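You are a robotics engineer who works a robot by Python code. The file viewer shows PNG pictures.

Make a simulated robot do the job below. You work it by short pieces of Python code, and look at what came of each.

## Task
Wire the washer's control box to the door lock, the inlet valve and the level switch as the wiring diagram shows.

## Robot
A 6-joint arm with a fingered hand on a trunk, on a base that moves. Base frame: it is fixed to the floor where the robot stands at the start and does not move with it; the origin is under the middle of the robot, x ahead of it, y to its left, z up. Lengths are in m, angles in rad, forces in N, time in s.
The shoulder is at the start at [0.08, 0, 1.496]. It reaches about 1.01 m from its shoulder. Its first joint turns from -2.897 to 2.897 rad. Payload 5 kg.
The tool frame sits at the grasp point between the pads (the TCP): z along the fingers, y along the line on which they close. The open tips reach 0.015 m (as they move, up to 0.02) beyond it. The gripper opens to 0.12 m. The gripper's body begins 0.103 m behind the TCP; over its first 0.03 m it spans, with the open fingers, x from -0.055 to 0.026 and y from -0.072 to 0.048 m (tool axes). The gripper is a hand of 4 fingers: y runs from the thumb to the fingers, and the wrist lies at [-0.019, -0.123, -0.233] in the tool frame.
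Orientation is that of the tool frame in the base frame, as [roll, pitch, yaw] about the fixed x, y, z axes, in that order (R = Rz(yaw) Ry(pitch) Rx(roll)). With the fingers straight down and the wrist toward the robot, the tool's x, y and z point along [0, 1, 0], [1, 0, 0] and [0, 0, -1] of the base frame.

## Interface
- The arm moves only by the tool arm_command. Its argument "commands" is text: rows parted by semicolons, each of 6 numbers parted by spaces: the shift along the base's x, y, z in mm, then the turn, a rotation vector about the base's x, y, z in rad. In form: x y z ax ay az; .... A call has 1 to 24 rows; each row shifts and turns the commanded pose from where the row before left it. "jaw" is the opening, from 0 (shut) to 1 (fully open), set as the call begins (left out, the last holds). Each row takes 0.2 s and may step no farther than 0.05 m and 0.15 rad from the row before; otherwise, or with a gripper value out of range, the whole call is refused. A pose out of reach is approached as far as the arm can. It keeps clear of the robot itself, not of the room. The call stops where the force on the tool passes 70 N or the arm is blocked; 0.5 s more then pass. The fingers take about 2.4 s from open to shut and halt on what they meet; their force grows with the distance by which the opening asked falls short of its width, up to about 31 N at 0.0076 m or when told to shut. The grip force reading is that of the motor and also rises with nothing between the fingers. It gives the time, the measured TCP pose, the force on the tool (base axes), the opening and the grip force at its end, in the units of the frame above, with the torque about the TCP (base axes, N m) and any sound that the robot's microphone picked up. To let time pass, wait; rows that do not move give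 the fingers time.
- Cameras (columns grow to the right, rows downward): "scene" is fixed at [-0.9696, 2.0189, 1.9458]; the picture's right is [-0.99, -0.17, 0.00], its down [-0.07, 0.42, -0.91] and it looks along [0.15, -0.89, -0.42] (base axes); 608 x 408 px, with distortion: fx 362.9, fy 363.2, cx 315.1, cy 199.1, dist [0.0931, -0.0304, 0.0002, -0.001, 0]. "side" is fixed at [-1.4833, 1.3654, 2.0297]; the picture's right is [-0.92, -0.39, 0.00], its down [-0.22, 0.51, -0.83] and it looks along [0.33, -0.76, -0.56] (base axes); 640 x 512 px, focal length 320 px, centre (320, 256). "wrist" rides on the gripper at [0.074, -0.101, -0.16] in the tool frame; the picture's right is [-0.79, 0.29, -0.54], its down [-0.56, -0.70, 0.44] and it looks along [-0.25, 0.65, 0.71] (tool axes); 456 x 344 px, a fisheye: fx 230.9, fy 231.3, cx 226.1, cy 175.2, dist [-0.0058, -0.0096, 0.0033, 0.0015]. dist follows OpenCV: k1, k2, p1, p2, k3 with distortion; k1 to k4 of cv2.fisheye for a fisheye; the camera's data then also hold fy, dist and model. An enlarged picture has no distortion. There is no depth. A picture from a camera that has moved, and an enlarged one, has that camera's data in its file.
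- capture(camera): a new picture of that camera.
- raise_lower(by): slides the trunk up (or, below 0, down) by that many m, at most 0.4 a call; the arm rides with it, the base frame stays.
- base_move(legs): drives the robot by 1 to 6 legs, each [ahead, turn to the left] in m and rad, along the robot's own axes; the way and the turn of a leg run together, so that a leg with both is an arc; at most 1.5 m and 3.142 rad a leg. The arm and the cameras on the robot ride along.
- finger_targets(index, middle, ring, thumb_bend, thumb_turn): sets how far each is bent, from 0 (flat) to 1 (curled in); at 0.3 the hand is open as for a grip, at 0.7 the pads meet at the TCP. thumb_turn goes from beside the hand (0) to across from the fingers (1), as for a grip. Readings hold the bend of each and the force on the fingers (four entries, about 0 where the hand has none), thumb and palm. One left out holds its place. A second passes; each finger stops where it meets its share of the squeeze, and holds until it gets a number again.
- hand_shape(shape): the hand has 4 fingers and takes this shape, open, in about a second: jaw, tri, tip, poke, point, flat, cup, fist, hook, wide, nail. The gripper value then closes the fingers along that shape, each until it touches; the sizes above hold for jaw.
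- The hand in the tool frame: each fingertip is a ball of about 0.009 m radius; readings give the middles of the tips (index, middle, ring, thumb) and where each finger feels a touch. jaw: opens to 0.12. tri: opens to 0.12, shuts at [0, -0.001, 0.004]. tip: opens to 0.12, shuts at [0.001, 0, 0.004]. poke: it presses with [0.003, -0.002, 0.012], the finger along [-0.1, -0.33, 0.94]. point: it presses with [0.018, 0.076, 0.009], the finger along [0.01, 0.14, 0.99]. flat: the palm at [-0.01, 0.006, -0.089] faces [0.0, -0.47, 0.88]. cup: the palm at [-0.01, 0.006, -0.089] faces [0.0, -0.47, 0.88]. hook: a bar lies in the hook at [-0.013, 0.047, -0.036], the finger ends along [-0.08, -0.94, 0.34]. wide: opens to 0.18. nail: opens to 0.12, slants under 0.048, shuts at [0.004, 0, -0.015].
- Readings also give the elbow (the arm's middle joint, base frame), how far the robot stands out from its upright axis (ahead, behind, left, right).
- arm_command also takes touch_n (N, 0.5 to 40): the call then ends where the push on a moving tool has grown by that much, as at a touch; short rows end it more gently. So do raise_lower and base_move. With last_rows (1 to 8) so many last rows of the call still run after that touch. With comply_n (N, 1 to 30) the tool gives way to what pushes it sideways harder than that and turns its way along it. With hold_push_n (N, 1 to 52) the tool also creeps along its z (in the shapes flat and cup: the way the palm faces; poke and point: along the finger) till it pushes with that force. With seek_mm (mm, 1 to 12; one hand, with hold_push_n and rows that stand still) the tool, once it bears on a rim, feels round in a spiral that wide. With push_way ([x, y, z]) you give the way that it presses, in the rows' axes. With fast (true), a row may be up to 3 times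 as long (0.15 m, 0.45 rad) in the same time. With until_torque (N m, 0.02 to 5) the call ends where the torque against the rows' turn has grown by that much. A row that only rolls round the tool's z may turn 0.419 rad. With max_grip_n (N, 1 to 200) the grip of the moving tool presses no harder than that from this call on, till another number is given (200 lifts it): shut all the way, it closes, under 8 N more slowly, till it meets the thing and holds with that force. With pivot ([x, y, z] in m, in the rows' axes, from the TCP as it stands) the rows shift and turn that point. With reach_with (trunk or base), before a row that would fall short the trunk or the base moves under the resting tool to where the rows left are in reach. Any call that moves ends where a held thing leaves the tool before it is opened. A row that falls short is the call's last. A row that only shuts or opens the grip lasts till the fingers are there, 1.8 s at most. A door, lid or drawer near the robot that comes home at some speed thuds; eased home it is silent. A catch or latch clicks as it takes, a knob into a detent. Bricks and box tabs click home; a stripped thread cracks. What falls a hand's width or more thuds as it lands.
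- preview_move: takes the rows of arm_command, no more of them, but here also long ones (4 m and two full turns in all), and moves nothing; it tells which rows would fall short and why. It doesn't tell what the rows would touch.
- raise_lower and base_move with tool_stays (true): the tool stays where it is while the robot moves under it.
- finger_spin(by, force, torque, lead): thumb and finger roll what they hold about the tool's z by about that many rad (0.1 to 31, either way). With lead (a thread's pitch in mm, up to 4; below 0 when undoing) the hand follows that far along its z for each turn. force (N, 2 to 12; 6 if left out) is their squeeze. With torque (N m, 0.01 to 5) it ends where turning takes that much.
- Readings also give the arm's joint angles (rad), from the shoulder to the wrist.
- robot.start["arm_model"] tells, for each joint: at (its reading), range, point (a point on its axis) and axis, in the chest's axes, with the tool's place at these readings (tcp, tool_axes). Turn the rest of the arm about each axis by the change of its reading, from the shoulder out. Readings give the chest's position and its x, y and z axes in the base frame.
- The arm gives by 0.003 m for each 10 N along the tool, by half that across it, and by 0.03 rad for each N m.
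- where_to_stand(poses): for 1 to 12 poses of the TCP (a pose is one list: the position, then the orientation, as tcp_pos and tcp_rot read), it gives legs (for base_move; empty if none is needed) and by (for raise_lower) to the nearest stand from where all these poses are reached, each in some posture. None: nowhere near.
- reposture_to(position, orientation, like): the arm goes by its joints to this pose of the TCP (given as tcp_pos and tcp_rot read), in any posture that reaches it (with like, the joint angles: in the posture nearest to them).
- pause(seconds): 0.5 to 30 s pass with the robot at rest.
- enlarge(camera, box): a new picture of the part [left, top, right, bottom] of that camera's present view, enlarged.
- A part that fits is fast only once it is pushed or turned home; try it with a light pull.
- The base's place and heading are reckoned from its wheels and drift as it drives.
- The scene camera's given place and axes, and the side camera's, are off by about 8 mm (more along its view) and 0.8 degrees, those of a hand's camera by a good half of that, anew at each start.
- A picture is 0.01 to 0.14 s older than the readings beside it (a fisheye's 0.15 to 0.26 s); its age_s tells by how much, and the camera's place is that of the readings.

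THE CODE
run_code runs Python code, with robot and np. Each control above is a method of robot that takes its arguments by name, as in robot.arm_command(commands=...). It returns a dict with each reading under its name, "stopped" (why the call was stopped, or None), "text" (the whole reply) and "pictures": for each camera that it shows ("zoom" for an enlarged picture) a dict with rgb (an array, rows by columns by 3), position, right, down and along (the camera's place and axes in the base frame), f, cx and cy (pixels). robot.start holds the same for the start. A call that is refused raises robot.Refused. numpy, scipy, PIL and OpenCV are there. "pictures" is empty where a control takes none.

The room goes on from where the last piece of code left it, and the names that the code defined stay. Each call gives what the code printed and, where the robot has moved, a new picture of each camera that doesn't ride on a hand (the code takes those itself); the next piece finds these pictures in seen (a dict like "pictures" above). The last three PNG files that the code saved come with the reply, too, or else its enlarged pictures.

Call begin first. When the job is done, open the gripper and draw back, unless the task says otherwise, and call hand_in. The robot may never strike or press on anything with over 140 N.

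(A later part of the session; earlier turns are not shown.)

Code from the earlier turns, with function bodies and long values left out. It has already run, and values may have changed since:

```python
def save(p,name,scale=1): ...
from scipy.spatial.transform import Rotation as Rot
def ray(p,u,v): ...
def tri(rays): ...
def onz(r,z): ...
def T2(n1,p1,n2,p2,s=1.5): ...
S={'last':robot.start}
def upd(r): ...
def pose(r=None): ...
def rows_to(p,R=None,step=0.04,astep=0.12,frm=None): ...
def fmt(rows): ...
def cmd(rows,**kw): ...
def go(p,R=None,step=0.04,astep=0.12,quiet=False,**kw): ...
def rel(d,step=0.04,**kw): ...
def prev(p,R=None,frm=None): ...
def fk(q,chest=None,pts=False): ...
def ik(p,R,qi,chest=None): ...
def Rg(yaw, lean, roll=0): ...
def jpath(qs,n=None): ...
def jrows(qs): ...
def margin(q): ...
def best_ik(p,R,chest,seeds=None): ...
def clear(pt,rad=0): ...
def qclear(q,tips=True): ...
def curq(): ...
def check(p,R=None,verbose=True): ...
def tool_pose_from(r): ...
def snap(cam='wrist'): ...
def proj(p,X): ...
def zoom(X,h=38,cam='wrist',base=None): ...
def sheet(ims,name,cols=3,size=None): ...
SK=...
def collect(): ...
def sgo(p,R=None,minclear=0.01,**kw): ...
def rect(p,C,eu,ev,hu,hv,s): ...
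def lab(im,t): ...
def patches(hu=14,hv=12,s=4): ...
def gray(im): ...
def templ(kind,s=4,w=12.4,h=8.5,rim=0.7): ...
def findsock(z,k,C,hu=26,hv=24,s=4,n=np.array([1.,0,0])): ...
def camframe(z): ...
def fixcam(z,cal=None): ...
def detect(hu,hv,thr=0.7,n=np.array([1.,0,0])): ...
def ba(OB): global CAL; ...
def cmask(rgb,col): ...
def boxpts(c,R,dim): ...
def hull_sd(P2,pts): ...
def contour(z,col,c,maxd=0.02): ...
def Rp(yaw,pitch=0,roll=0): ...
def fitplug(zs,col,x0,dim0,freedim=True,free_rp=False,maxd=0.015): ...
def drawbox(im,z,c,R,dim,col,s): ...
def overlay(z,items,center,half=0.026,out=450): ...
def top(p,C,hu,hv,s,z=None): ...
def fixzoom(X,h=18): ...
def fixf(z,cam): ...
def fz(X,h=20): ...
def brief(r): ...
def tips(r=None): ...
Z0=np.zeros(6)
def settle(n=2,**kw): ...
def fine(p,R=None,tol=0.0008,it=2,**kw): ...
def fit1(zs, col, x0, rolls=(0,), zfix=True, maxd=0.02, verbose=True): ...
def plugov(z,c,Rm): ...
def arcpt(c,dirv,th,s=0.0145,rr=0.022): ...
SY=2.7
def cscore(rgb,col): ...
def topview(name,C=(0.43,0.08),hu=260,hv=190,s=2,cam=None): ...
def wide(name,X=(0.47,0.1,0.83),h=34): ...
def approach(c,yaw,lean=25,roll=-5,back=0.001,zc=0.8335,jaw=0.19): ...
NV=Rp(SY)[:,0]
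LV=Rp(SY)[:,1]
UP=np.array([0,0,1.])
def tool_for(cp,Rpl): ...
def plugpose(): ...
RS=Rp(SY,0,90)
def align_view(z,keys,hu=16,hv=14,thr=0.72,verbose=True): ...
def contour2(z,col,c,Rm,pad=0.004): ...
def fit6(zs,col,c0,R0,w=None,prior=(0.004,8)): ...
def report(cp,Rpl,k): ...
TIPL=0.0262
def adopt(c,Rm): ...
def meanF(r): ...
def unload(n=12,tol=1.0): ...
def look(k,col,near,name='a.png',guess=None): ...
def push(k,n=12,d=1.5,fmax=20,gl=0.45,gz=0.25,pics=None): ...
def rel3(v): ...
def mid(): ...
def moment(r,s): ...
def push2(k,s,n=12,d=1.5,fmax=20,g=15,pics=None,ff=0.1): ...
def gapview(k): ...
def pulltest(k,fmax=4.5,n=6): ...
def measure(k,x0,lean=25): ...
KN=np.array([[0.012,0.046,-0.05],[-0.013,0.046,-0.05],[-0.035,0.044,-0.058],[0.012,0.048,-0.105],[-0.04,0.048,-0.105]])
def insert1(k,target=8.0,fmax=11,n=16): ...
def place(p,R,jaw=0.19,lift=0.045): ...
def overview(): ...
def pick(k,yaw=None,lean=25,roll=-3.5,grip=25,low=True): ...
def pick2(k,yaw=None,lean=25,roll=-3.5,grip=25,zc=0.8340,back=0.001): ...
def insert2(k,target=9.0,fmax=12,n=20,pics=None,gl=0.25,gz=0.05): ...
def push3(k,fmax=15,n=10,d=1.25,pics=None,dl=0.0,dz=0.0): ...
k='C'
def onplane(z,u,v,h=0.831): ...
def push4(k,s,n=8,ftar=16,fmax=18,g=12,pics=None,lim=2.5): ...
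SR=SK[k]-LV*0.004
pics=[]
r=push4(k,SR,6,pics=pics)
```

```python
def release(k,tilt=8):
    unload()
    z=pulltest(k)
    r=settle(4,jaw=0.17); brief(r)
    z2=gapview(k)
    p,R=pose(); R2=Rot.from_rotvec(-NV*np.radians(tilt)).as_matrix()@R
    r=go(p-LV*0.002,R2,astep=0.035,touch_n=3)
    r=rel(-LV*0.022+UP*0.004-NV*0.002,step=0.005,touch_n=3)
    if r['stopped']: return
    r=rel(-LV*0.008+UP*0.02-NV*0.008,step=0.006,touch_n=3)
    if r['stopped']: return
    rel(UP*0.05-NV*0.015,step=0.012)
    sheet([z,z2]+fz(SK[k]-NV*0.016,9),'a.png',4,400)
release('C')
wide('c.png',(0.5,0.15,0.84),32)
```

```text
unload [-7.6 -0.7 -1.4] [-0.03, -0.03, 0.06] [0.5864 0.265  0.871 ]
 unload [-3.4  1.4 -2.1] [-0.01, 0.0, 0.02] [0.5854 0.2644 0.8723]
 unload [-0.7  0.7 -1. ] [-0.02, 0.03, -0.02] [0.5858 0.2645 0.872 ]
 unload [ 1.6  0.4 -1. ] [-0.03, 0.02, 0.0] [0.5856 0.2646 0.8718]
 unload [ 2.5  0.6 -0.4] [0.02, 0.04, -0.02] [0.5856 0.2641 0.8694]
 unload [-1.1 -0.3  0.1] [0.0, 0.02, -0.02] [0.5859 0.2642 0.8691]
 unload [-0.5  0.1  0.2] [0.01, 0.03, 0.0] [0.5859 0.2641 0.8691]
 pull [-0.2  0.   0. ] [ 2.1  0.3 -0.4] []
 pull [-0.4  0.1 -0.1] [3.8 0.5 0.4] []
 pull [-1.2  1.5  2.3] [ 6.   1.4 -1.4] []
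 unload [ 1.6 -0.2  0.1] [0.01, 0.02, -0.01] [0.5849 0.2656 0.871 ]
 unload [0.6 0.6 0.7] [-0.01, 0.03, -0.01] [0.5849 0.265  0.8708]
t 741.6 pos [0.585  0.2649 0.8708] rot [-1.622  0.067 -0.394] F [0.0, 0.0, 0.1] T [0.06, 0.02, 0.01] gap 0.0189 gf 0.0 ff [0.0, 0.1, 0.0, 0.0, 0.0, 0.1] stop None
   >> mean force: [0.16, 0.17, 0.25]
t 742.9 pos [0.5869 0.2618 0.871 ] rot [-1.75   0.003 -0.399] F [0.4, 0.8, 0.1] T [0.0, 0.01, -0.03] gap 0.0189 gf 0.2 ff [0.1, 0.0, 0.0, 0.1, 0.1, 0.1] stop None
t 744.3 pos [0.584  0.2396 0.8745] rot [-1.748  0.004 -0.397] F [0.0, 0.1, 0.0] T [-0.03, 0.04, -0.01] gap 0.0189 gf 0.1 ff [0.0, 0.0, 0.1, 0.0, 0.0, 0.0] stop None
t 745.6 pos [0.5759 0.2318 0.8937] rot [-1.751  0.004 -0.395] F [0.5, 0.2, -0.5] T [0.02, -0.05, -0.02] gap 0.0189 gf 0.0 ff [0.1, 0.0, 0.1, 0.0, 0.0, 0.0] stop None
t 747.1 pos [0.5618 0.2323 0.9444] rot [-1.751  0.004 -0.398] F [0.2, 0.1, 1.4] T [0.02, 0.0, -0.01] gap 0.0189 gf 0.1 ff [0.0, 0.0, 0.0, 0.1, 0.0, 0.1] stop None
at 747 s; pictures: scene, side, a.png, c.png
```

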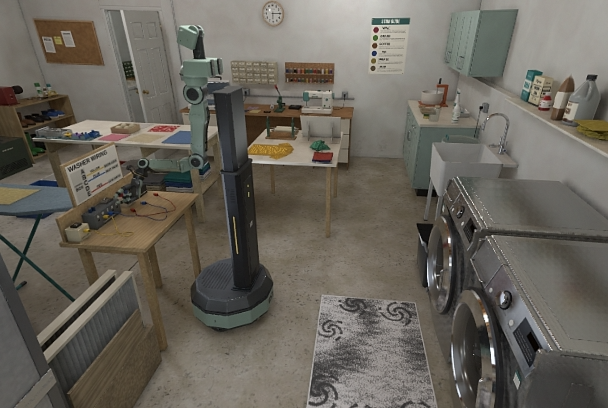

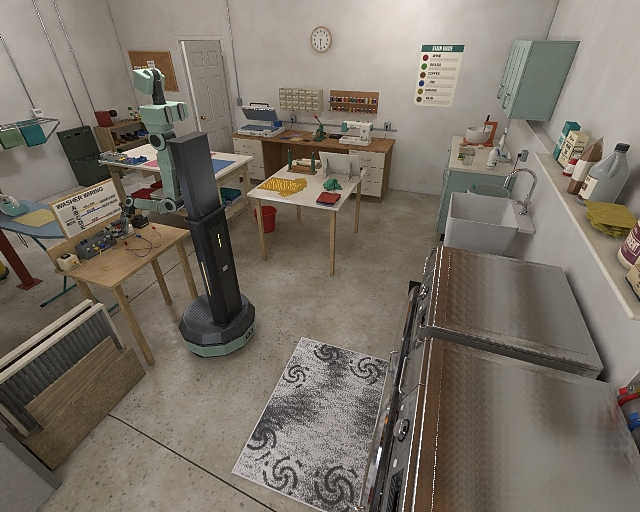

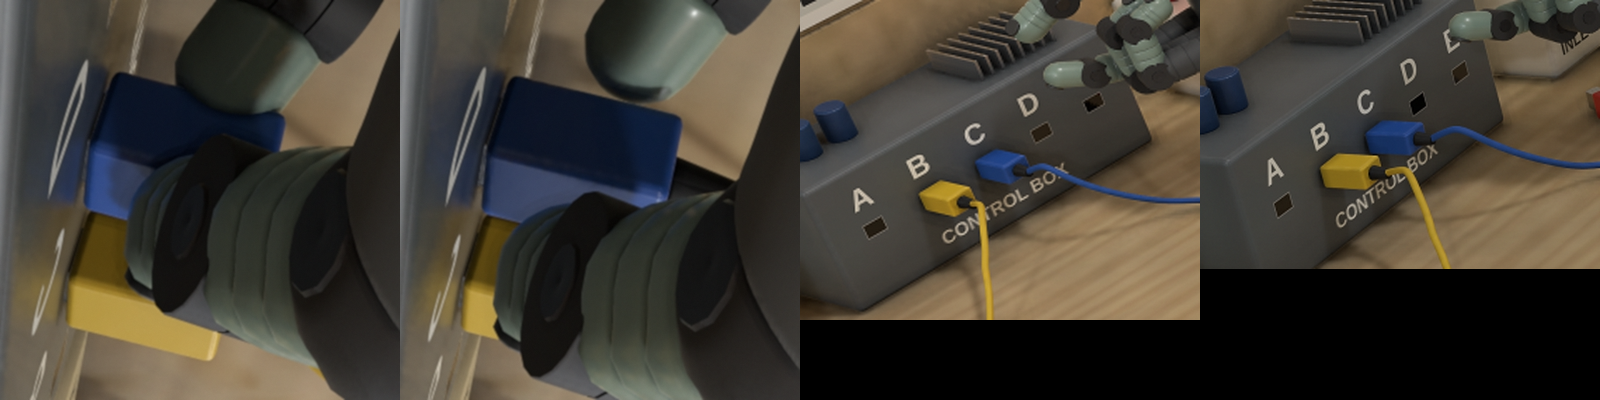

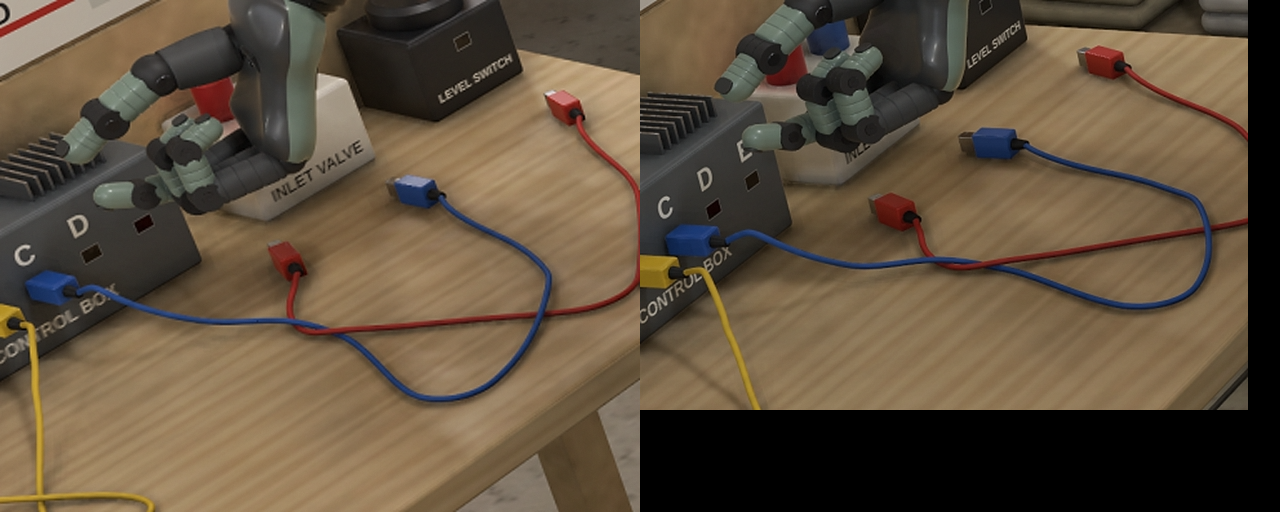

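```python
zs=fz(np.array((0.5,0.15,0.84)),32)
print(onplane(zs[0],287,258),onplane(zs[1],895-640,211))
x0=[0.538,0.147,0.8312,-25]
o=fit1(zs,'r',x0,(0,),maxd=0.02)
x0=o[2]
sgo([0.52,0.19,0.96],quiet=True,minclear=-0.03)
sgo([0.51,0.17,0.95],Rg(-10,25,-3.5),quiet=True)
check([x0[0],x0[1],0.84],Rg(x0[3]-4,25,-3.5))
o=measure('r1',x0)
```

```text
[0.5431 0.1458 0.831 ] [0.5414 0.1475 0.831 ]
 roll 0 cost 63.1 [  0.5385   0.1495   0.8312 -20.9141] med 0.94 2
check err 0.0000 margin 0.06 clear 0.009 elbow x 0.19 [-0.66  0.53  0.    0.57 -0.64 -1.63  2.95]
 roll 0 cost 5.8 [  0.5408   0.1474   0.8312 -21.8314] med 0.22 1
 roll 0 cost 2.5 [  0.5406   0.1479   0.8312 -21.4303] med 0.16 1
 roll 0 cost 9.6 [  0.5406   0.1476   0.8312 -21.7373] med 0.31 2
 roll 90 cost 22.8 [  0.5406   0.1467   0.8296 -17.0767] med 0.69 2
at 755 s; pictures: scene, side, m.png
```

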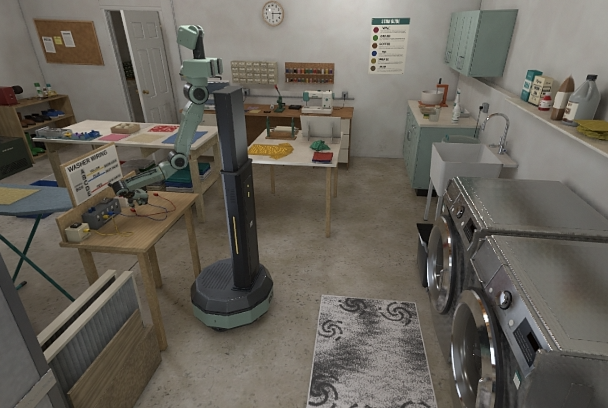

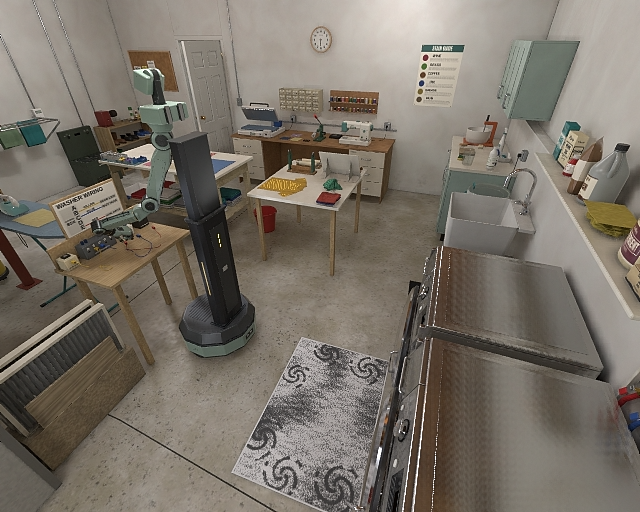

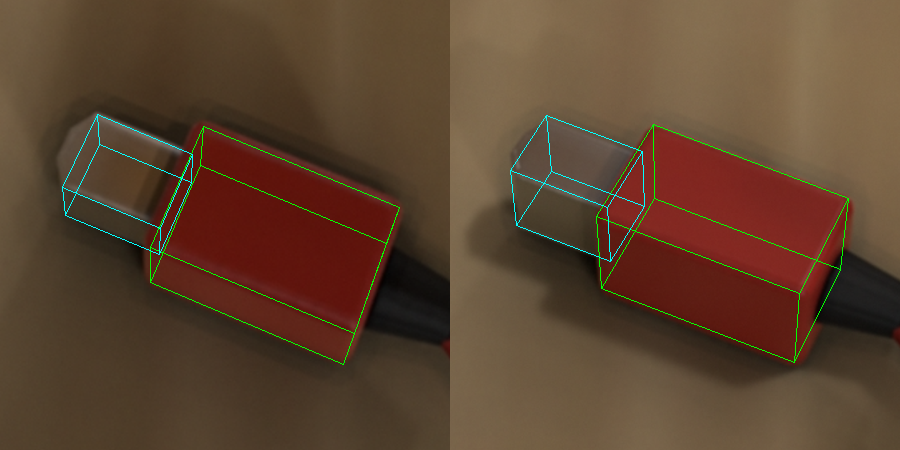

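```python
pick2('r1',yaw=-20,zc=0.8345,grip=25,back=0.002,lift=0.02)
r=settle(5); brief(r); print(r['fingertips'])
```

```text
t 758.7 pos [0.5371 0.148  0.8552] rot [ 3.081 -0.43  -0.395] F [-0.5, -0.6, 1.1] T [0.03, -0.04, 0.02] gap 0.0207 gf 0.1 ff [0.0, 0.1, 0.0, 0.0, 0.1, 0.1] stop None
   >> mean force: [-0.55, -0.32, -0.2]
t 761.1 pos [0.5355 0.1492 0.8399] rot [ 3.084 -0.431 -0.396] F [0.5, 0.2, -0.2] T [0.02, 0.02, -0.01] gap 0.0207 gf 0.1 ff [0.1, 0.0, 0.0, 0.0, 0.1, 0.0] stop None
   >> mean force: [0.23, 0.24, -0.22]
tips [0.53   0.1294 0.8367 0.5468 0.1686 0.8348] want [0.5387 0.1484 0.8345]
t 763.7 pos [0.5355 0.1492 0.8399] rot [ 3.084 -0.431 -0.396] F [0.3, -0.1, 0.8] T [0.0, 0.01, 0.0] gap 0.0081 gf 25.1 ff [23.7, 0.0, 0.0, 0.0, 23.9, 0.1] stop None
   >> mean force: [-0.07, 0.06, -0.06] | touch: [[0.0016, 0.0078, 0.0046], -, -, [0.0002, -0.0074, 0.0032]]
[[0.0034, 0.0119, 0.0047], [-0.0116, -0.0032, -0.0692], [-0.0332, -0.0043, -0.078], [-0.0007, -0.0143, 0.0028]] [0.5352 0.1362 0.8377 0.5418 0.1619 0.8363]
pinch yaw -14.3 plug yaw -20 offset [-2.3  0.7  5.8]
t 764.9 pos [0.534  0.1505 0.8601] rot [ 3.081 -0.431 -0.396] F [-0.4, 0.1, -0.7] T [-0.02, 0.01, -0.02] gap 0.0075 gf 24.8 ff [23.1, 0.0, 0.1, 0.0, 23.3, 0.0] stop None
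   >> touch: [[0.0025, 0.0073, 0.0046], -, -, [0.0003, -0.0068, 0.003]]
t 765.4 pos [0.5343 0.1505 0.86  ] rot [ 3.082 -0.431 -0.395] F [-0.6, 1.0, -0.3] T [-0.01, 0.01, 0.0] gap 0.0075 gf 24.3 ff [23.2, 0.1, 0.0, 0.0, 23.2, 0.0] stop None
   >> mean force: [-0.04, 0.02, 0.07] | touch: [[0.0015, 0.0075, 0.0048], -, -, [0.0006, -0.0069, 0.0037]]
t 766.5 pos [0.5344 0.1505 0.86  ] rot [ 3.082 -0.431 -0.395] F [-0.3, -0.3, -0.1] T [0.04, 0.02, -0.02] gap 0.0079 gf 24.9 ff [23.7, 0.0, 0.0, 0.0, 23.6, 0.1] stop None
   >> mean force: [-0.07, 0.35, -0.28] | touch: [[0.0021, 0.0075, 0.0051], -, -, [0.0012, -0.0072, 0.0036]]
[[0.002, 0.012, 0.0049], [-0.0116, -0.0032, -0.0692], [-0.0332, -0.0043, -0.078], [-0.0003, -0.0136, 0.003]]
at 767 s; pictures: scene, side, a.png
```

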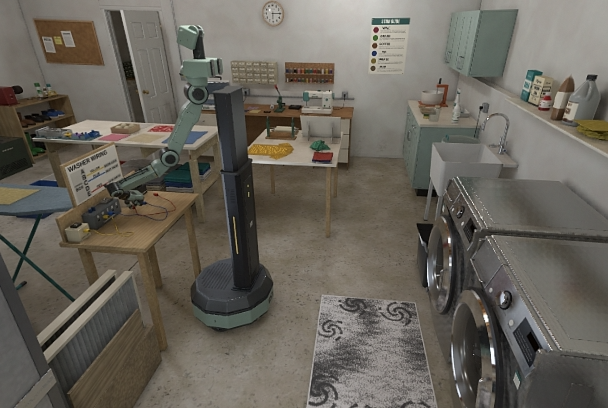

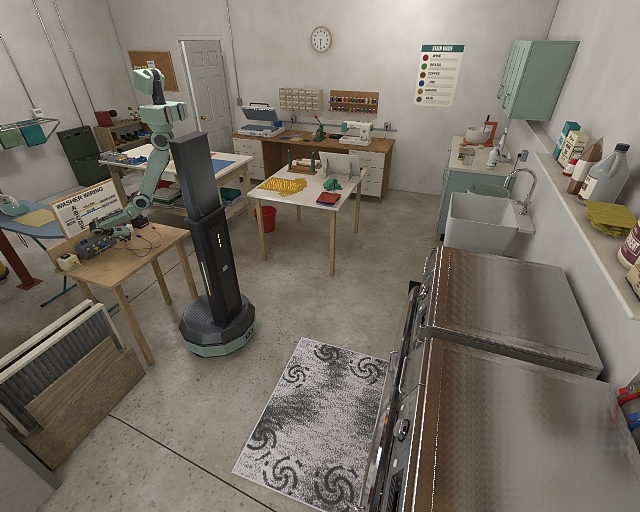

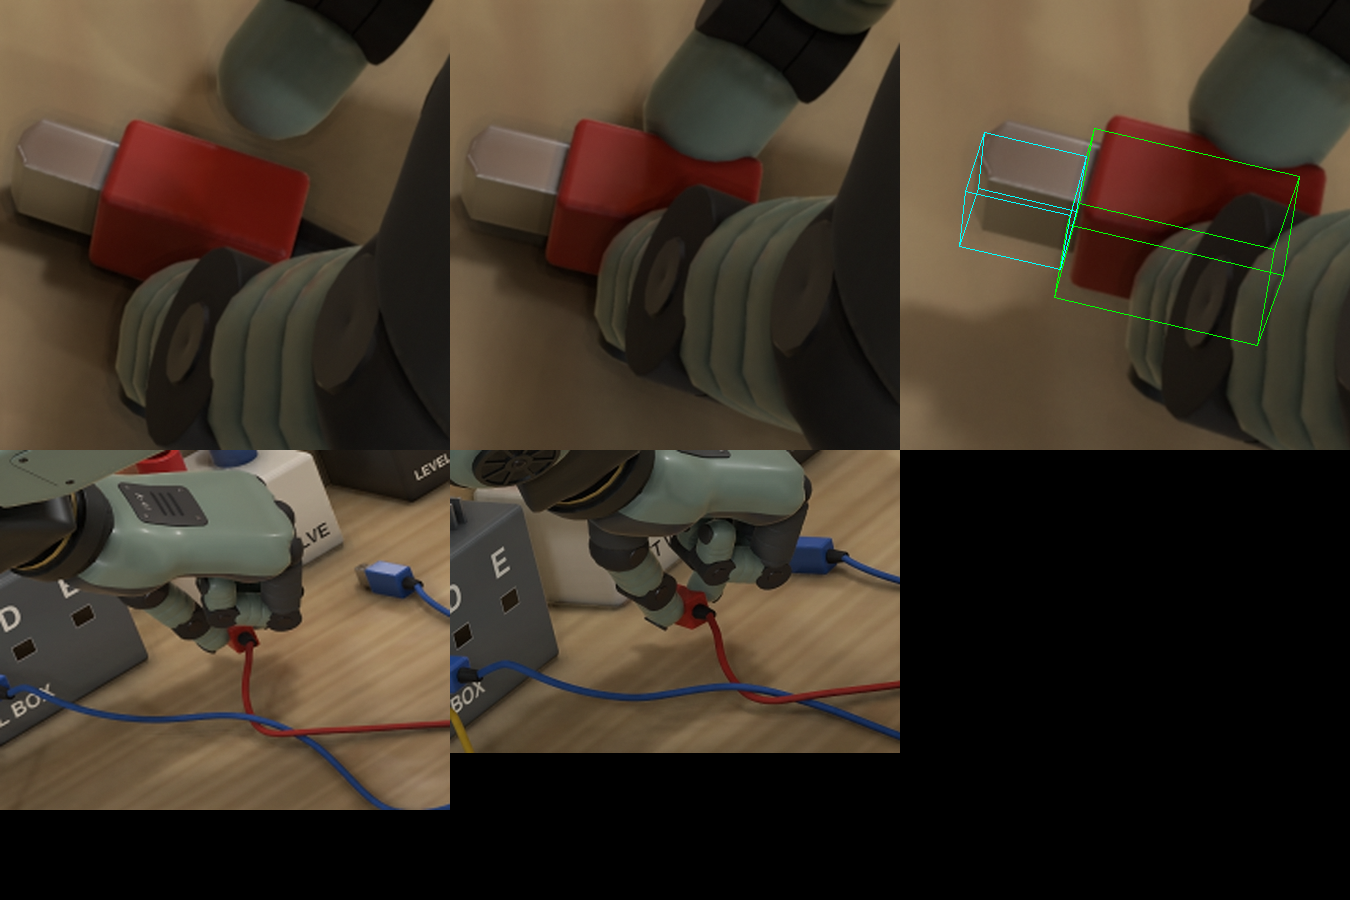

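```python
k='E'
pt,Rt=tool_for(SK[k]-NV*(TIPL+0.02)+UP*0.013,RS)
print(pt,'knuckles',(KN@Rt.T+pt).round(3).tolist())
sgo([0.53,0.165,0.885],Rg(-5,25,10),step=0.008,astep=0.08,quiet=True,minclear=-0.02)
sgo([0.53,0.18,0.905],Rt,step=0.008,astep=0.08,minclear=-0.02)
check(pt,Rt)
r=go(pt+UP*0.008,Rt,step=0.006,touch_n=3,quiet=True)
r=go(pt,Rt,step=0.003,touch_n=3,quiet=True); r=settle(3); brief(r)
c,Rm=look('E','r',['D','E'])
wide('c.png',(0.53,0.12,0.84),24)
```

```text
[0.5546 0.1818 0.8839] knuckles [[0.541, 0.128, 0.842], [0.518, 0.138, 0.845], [0.495, 0.139, 0.85], [0.521, 0.077, 0.846], [0.473, 0.097, 0.851]]
t 772.0 pos [0.5304 0.1813 0.9069] rot [-1.676  0.102 -0.387] F [0.3, 0.3, -0.5] T [-0.01, 0.0, -0.01] gap 0.0079 gf 24.5 ff [23.2, 0.0, 0.1, 0.0, 22.8, 0.0] stop None
   >> touch: [[0.0015, 0.0068, 0.0054], -, -, [0.0024, -0.007, 0.0042]]
check err 0.0000 margin 0.75 clear -0.027 elbow x 0.13 [ 0.05  0.08  0.    1.24  0.86 -1.22  1.68]
t 775.6 pos [0.5534 0.1821 0.8855] rot [-1.678  0.102 -0.385] F [0.2, -0.2, 0.0] T [-0.01, -0.01, -0.01] gap 0.0079 gf 24.9 ff [23.6, 0.1, 0.0, 0.0, 23.3, 0.0] stop None
   >> mean force: [-0.16, 0.05, -0.37] | touch: [[0.0027, 0.0071, 0.005], -, -, [0.001, -0.0074, 0.0029]]
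  view [('D', 0.78, [-0.4, -0.5, -1.0])]
  view [('D', 0.91, [0.1, 0.4, -0.3]), ('E', 0.89, [0.2, 0.8, -0.5])]
  view [('D', 0.9, [0.1, 0.1, -0.0]), ('E', 0.9, [0.3, 0.4, -0.2])]
fit delta [ 0.2  0.7 -0.2 -1.9  2.1 -0.6  0.2] med 0.13
nominal: tip vs socket (along,left,up) mm [-21.2   0.4  14.6] rot err (roll,pitch-down,yaw-left) deg [-0.1 -0.   0.1]
seen:    tip vs socket (along,left,up) mm [-20.9   0.8  13.4] rot err (roll,pitch-down,yaw-left) deg [-2.   2.2 -0.5]
at 776 s; pictures: scene, side, a.png, c.png
```

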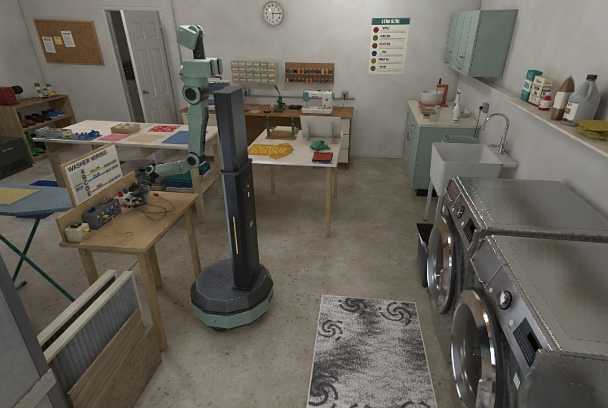

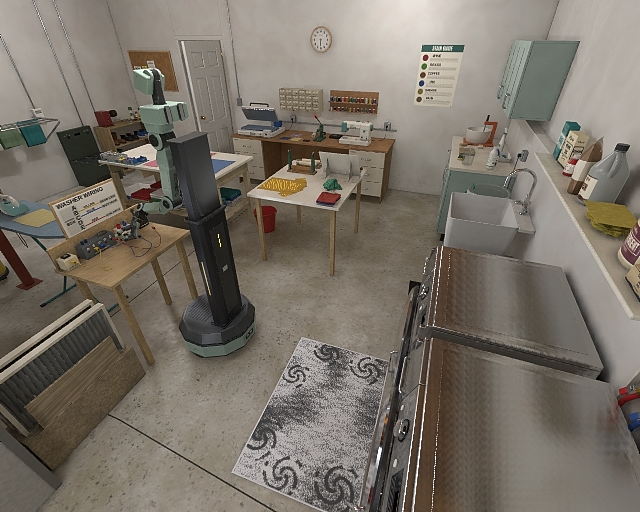

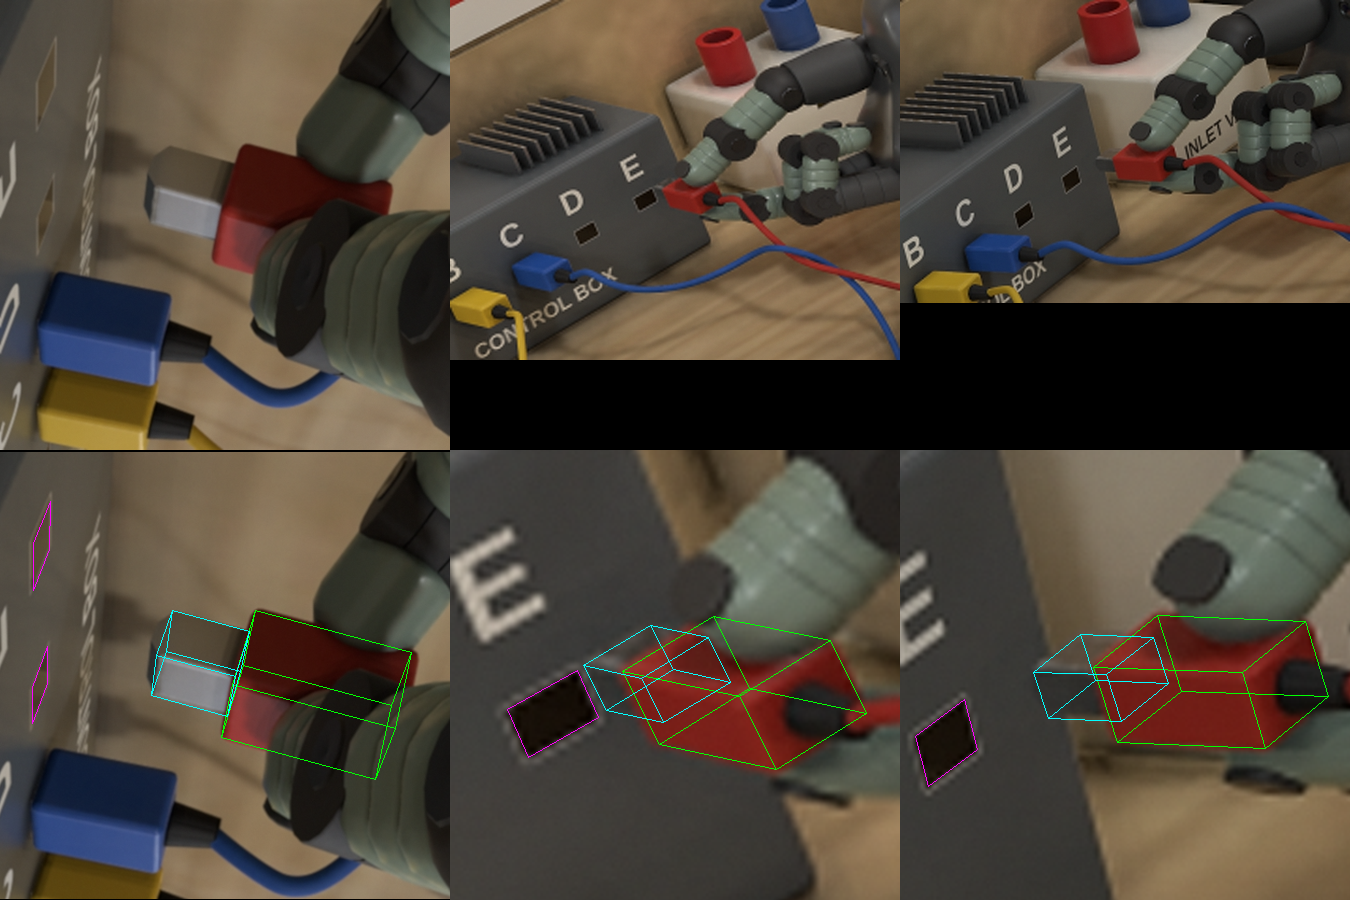

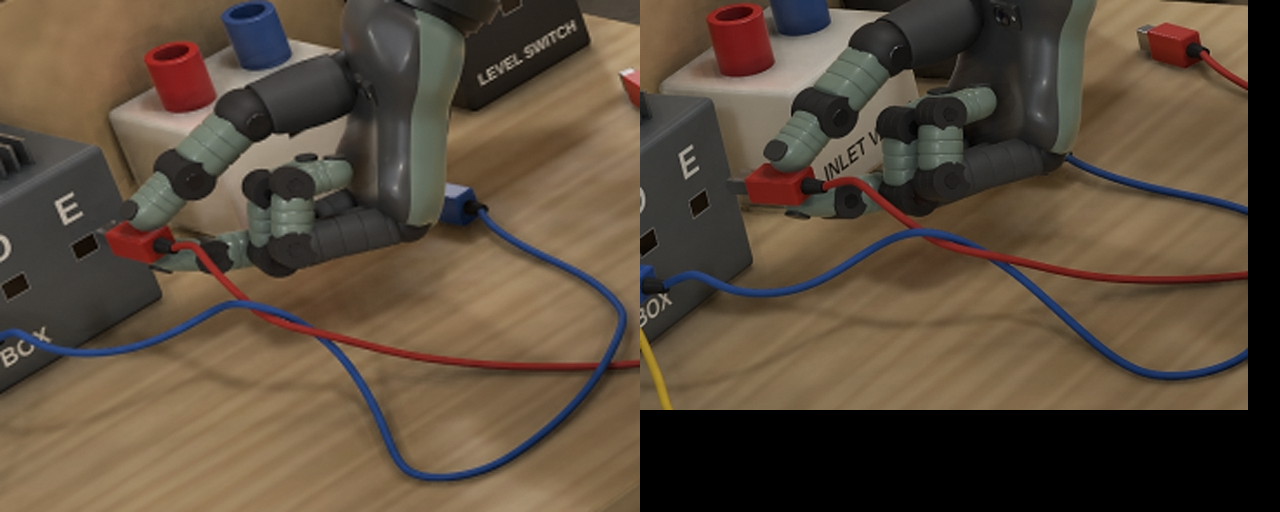

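```python
adopt(c,Rm)
pit,ro=-0.7,90
p1,R1=tool_for(SK[k]-NV*(TIPL+0.007)+UP*np.sin(np.radians(-pit))*TIPL,Rp(SY,pit,ro))
print('knuckles',(KN@R1.T+p1).round(3).tolist())
r=go(p1+UP*0.008-NV*0.004,R1,step=0.004,astep=0.03,touch_n=3,quiet=True)
r=go(p1,R1,step=0.002,touch_n=3); r=settle(3); brief(r)
c,Rm=look('E','r',['D','E'])
```

```text
knuckles [[0.556, 0.13, 0.827], [0.532, 0.139, 0.83], [0.509, 0.139, 0.834], [0.536, 0.078, 0.829], [0.488, 0.097, 0.834]]
t 778.5 pos [0.5673 0.1809 0.8711] rot [-1.629  0.091 -0.376] F [0.3, -0.5, -0.5] T [-0.02, 0.0, -0.03] gap 0.0073 gf 25.2 ff [23.2, 0.0, 0.0, 0.0, 22.9, 0.1] stop None
   >> touch: [[0.0022, 0.0073, 0.0043], -, -, [0.0011, -0.0072, 0.0038]]
t 779.4 pos [0.5672 0.181  0.8712] rot [-1.629  0.091 -0.373] F [-0.7, 0.3, -0.1] T [0.01, 0.02, -0.01] gap 0.0073 gf 24.4 ff [23.0, 0.0, 0.0, 0.0, 22.9, 0.0] stop None
   >> mean force: [-0.01, 0.12, -0.3] | touch: [[0.0017, 0.0071, 0.0045], -, -, [0.0013, -0.007, 0.0033]]
  view []
  view [('D', 0.91, [0.1, 0.5, -0.4])]
  view [('D', 0.9, [0.1, 0.1, -0.0]), ('E', 0.86, [0.4, 0.4, -0.2])]
fit delta [0.9 0.  0.3 1.5 0.5 2.3 0.4] med 0.2
nominal: tip vs socket (along,left,up) mm [-7.3 -0.7  0.4] rot err (roll,pitch-down,yaw-left) deg [ 0.3  0.5 -0. ]
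seen:    tip vs socket (along,left,up) mm [-6.4  0.4  0.5] rot err (roll,pitch-down,yaw-left) deg [1.8 0.9 2.3]
at 779 s; pictures: scene, side, a.png
```

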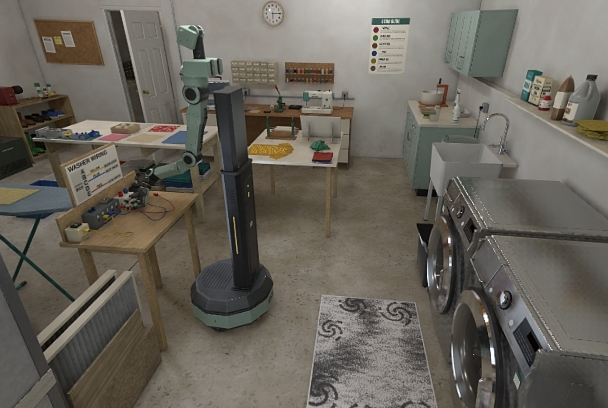

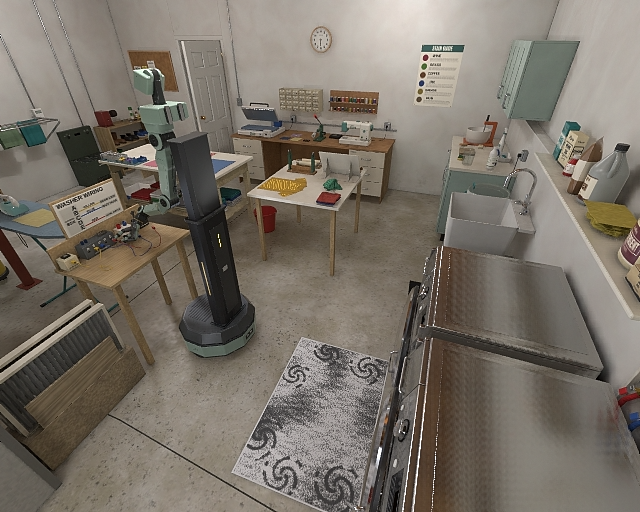

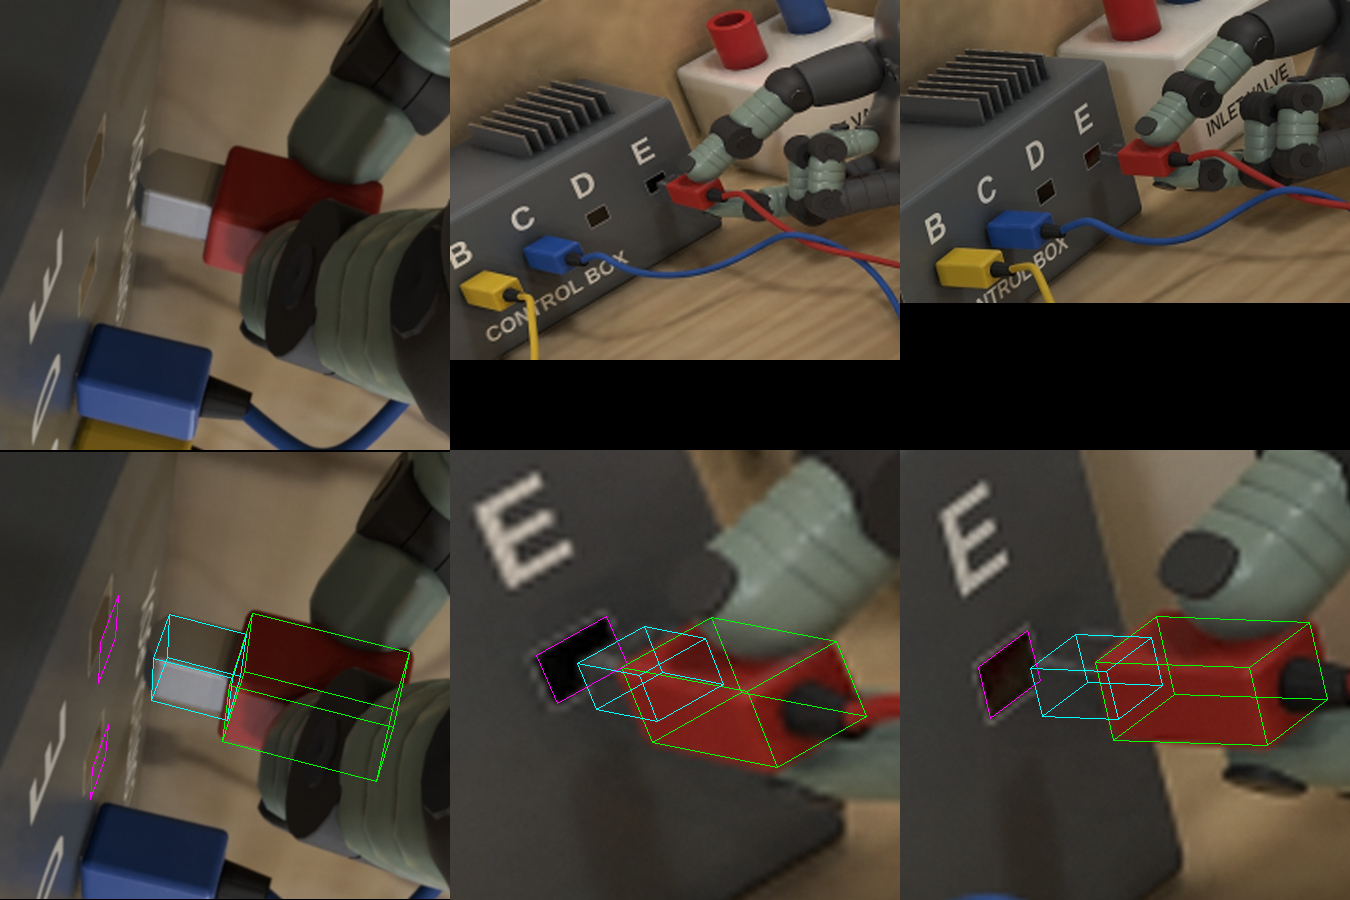

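```python
cn,Rn=plugpose()
Rav=Rot.from_matrix([Rm,Rn]).mean(weights=[0.3,0.7]).as_matrix()
adopt(c*0.3+cn*0.7,Rav); report(*plugpose(),k)
pics=[]
r=insert2(k,9.5,11,pics=pics)
SR=SK[k]-LV*0.004; print(moment(r,SR))
sheet(pics[-6:]+fz(SK[k]-NV*0.016,9),'a.png',4,400)
```

```text
tip vs socket (along,left,up) mm [-7.  -0.4  0.5] rot err (roll,pitch-down,yaw-left) deg [0.8 0.6 0.7]
0 tip [-4.3 -0.6  0.7] F [-0.1 -0.2 -0.2] [-0.01, 0.0, -0.01] 23.1 22.9 [] 
1 tip [-3.2  0.   1.4] F [ 0.3 -0.1 -0.2] [-0.01, 0.03, -0.01] 23.1 22.9 [] 
2 tip [-1.4 -0.8  2.4] F [ 0.  -0.2  0.2] [-0.02, -0.01, -0.02] 23.9 23.8 [] 
3 tip [-0.5 -0.4  1.8] F [-0.3 -0.2 -0.2] [0.0, 0.02, 0.0] 24.3 24.2 [] 
4 tip [ 1.6 -0.1 -1.3] F [ 0.1  0.1 -0.3] [0.01, -0.01, 0.02] 23.7 23.6 [] 
5 tip [ 1.5 -1.   0.4] F [-0.6 -0.3 -0. ] [0.01, 0.0, 0.04] 23.9 23.5 [] 
6 tip [ 3.8 -1.1  0.6] F [-1.4 -0.5 -0.6] [-0.02, 0.0, 0.03] 24.2 23.4 [] 
7 tip [ 4.1 -0.3  1.9] F [-2.4 -0.8 -0.4] [-0.01, -0.01, 0.01] 24.1 23.6 [] 
8 tip [ 4.6 -0.4  2.1] F [-3.1 -0.7 -0.8] [-0.03, 0.03, 0.03] 24.3 23.3 [] 
9 tip [ 6.4 -0.2  1.5] F [-4.2 -0.9 -0.6] [0.01, 0.03, 0.03] 24.4 23.2 [] 
10 tip [ 8.6 -2.6  0.7] F [-3.6 -0.1 -1.6] [0.0, 0.01, 0.06] 24.4 23.0 [] 
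11 tip [ 9.1 -2.6  0.6] F [-5.1 -1.  -1.6] [0.01, 0.05, 0.02] 24.6 22.8 [] 
12 tip [ 8.7 -0.8 -0.3] F [-6.4 -1.5 -1. ] [-0.01, 0.01, 0.03] 24.4 23.2 [] 
13 tip [ 9.4 -2.5  0.2] F [-7.1 -0.9 -1.2] [-0.03, 0.06, 0.06] 24.4 23.1 [] 
14 tip [10.2 -2.3 -0. ] F [-8.6 -1.4 -1. ] [-0.02, 0.01, 0.06] 24.5 23.6 [] 
(array([-8.54, -1.84, -0.99]), array([-0.0121, -0.0089,  0.0269]))
at 793 s; pictures: scene, side, a.png
```

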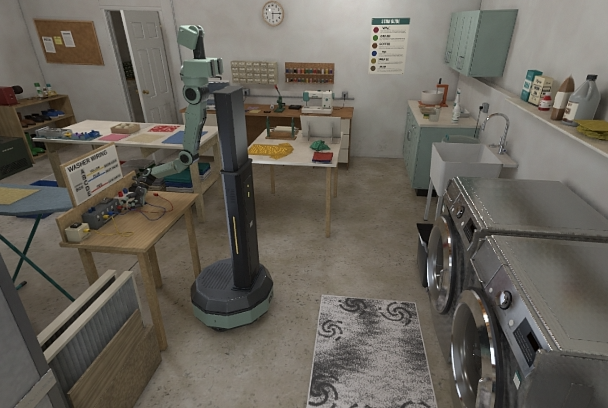

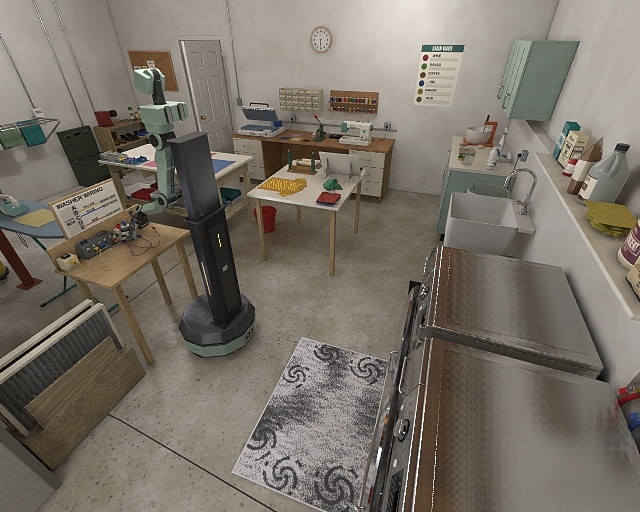

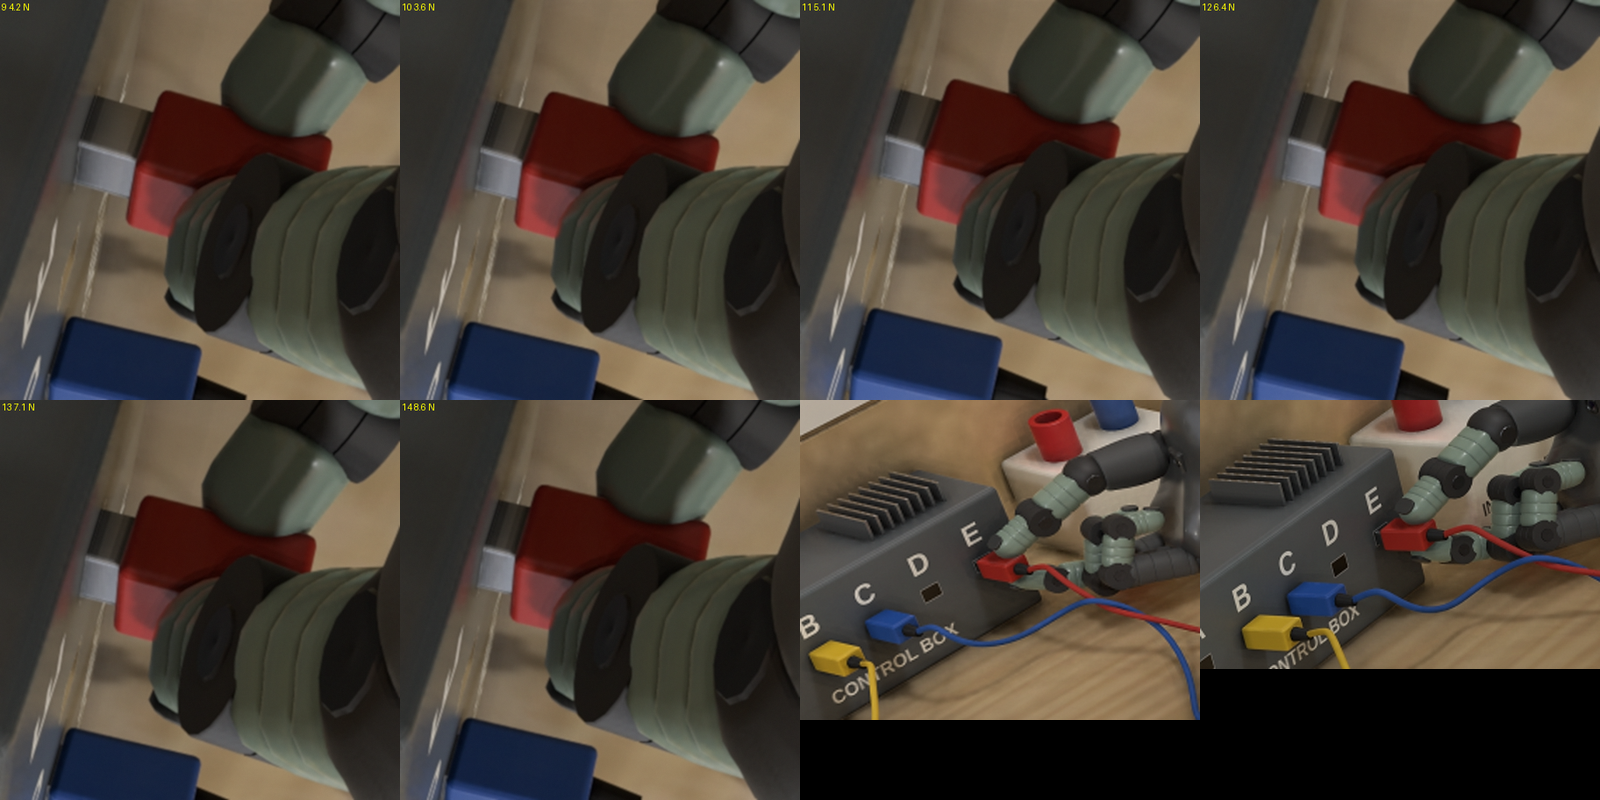

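```python
pics=[]
r=push4(k,SR,12,ftar=16.5,pics=pics,g=8)
sheet(pics[-6:]+fz(SK[k]-NV*0.016,9),'a.png',4,400)
```

```text
0 step 1.2 -0.2 -0.1 tip [10.5 -2.3 -0.2] F [-9.5 -1.4 -0.3] M [ 0.02 -0.01  0.03] dx 3.4 [] 
1 step 1.2 -0.2 -0.1 tip [11.4 -2.5 -0.6] F [-10.3  -1.4  -0.5] M [ 0.   -0.02  0.02] dx 3.4 [] 
2 step 1.2 -0.1 -0.2 tip [11.5 -2.4 -0.3] F [-11.5  -1.6  -1. ] M [-0.    0.04  0.05] dx 3.4 [] 
3 step 1.2 -0.4 0.3 tip [12.3 -2.9 -0.8] F [-14.2  -1.6   0.4] M [0.06 0.01 0.02] dx 3.4 [] 
4 step 1.2 -0.2 0.1 tip [12.5 -3.1 -0.7] F [-15.   -0.6  -0. ] M [ 0.01  0.02 -0.02] dx 3.4 [] 
5 step 0.7 0.2 0.2 tip [12.8 -2.9 -0.8] F [-16.6  -1.   -0.2] M [-0.02  0.01 -0.01] dx 3.4 [] 
6 step -0.1 0.0 0.1 tip [12.3 -2.  -0.1] F [-17.   -0.6   0.1] M [-0.02  0.04 -0.02] dx 3.4 [] 
7 step -0.2 0.2 0.4 tip [12.2 -1.9  0.1] F [-15.4  -0.8   0. ] M [0.03 0.01 0.01] dx 3.4 [] 
8 step 0.5 -0.1 0.1 tip [12.3 -1.9  0.1] F [-15.3  -0.6  -0.4] M [ 0.02 -0.01  0.02] dx 3.4 [] 
9 step 0.6 -0.1 -0.1 tip [12.4 -1.8  0. ] F [-16.5  -0.5  -0.1] M [-0.03 -0.03 -0.01] dx 3.4 [] 
10 step -0.0 0.0 -0.3 tip [12.4 -1.8  0. ] F [-17.2  -0.8   0.5] M [-0.01  0.02  0.01] dx 2.5 [] 
11 step -0.3 -0.1 0.2 tip [12.5 -1.8  0.1] F [-16.7  -0.6   0.4] M [-0.02  0.02 -0.  ] dx 2.5 []
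at 804 s; pictures: scene, side, a.png
```

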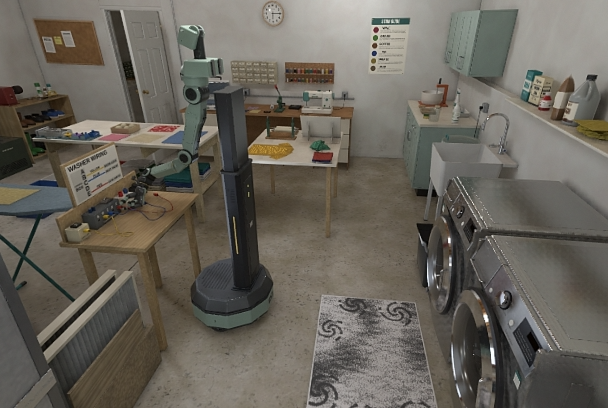

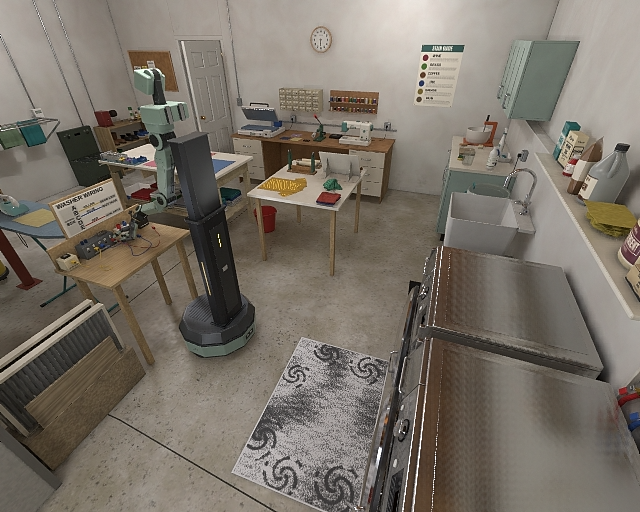

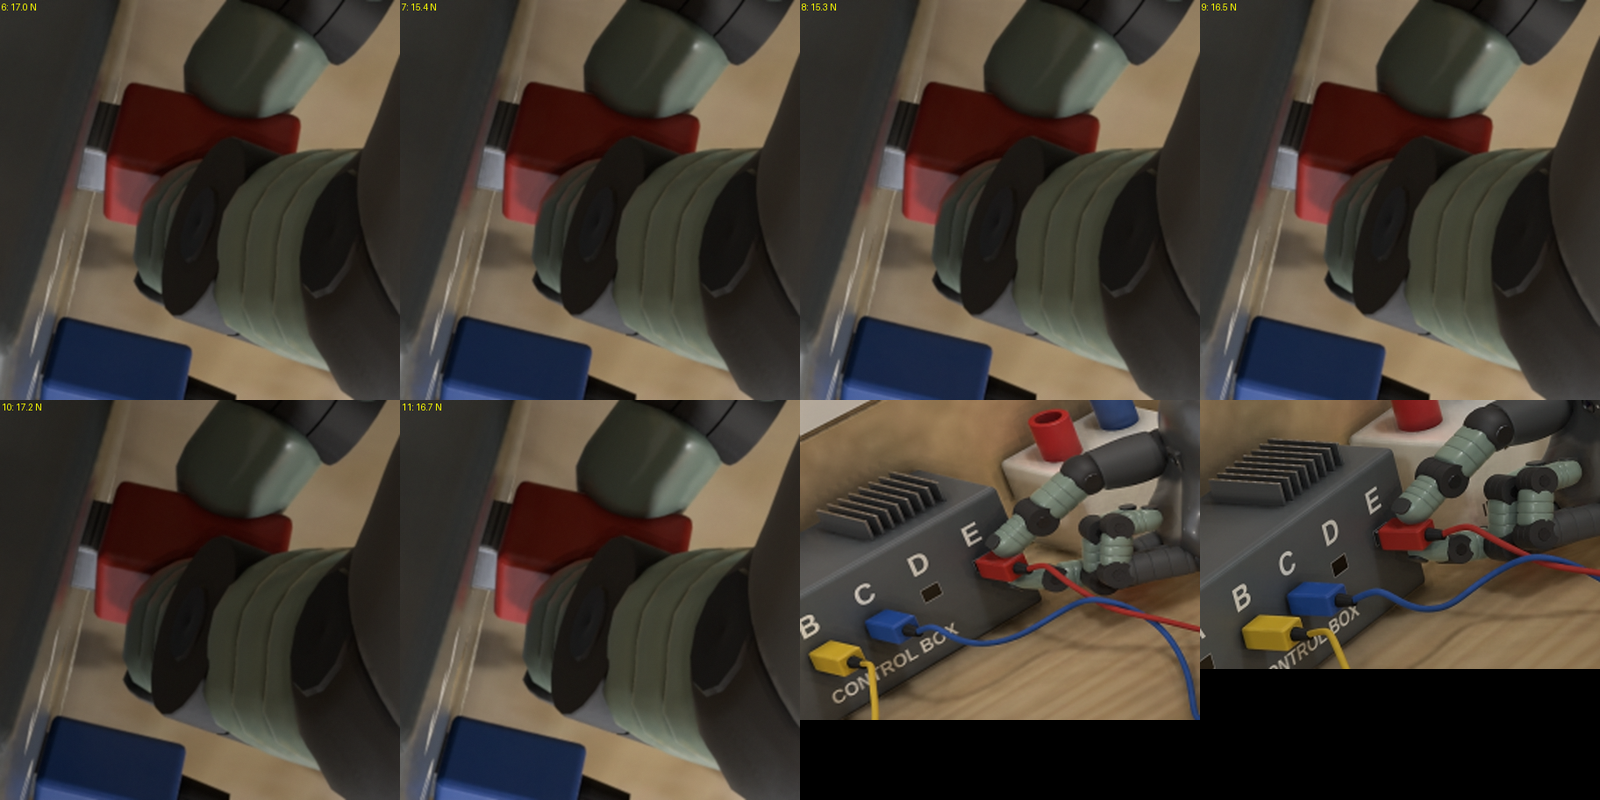

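```python
pics=[]
SR=SK[k]-LV*0.0012
r=push4(k,SR,7,ftar=16.8,pics=pics,g=12,lim=3)
sheet(pics[-6:]+fz(SK[k]-NV*0.016,9),'a.png',4,400)
```

```text
0 step 0.1 0.6 0.2 tip [12.6 -1.7  0.1] F [-17.4  -0.6   0.5] M [ 0.    0.01 -0.07] dx 2.5 [] 
1 step -0.3 0.6 0.1 tip [12.6 -1.7  0.1] F [-17.2  -0.7   0.2] M [ 0.03  0.   -0.04] dx 2.5 [] 
2 step -0.2 0.5 0.0 tip [14.6 -1.8  0.4] F [-13.3  -1.4  -0.2] M [-0.02 -0.01 -0.01] dx 2.5 ['heard: snap']
at 807 s; pictures: scene, side, a.png
```

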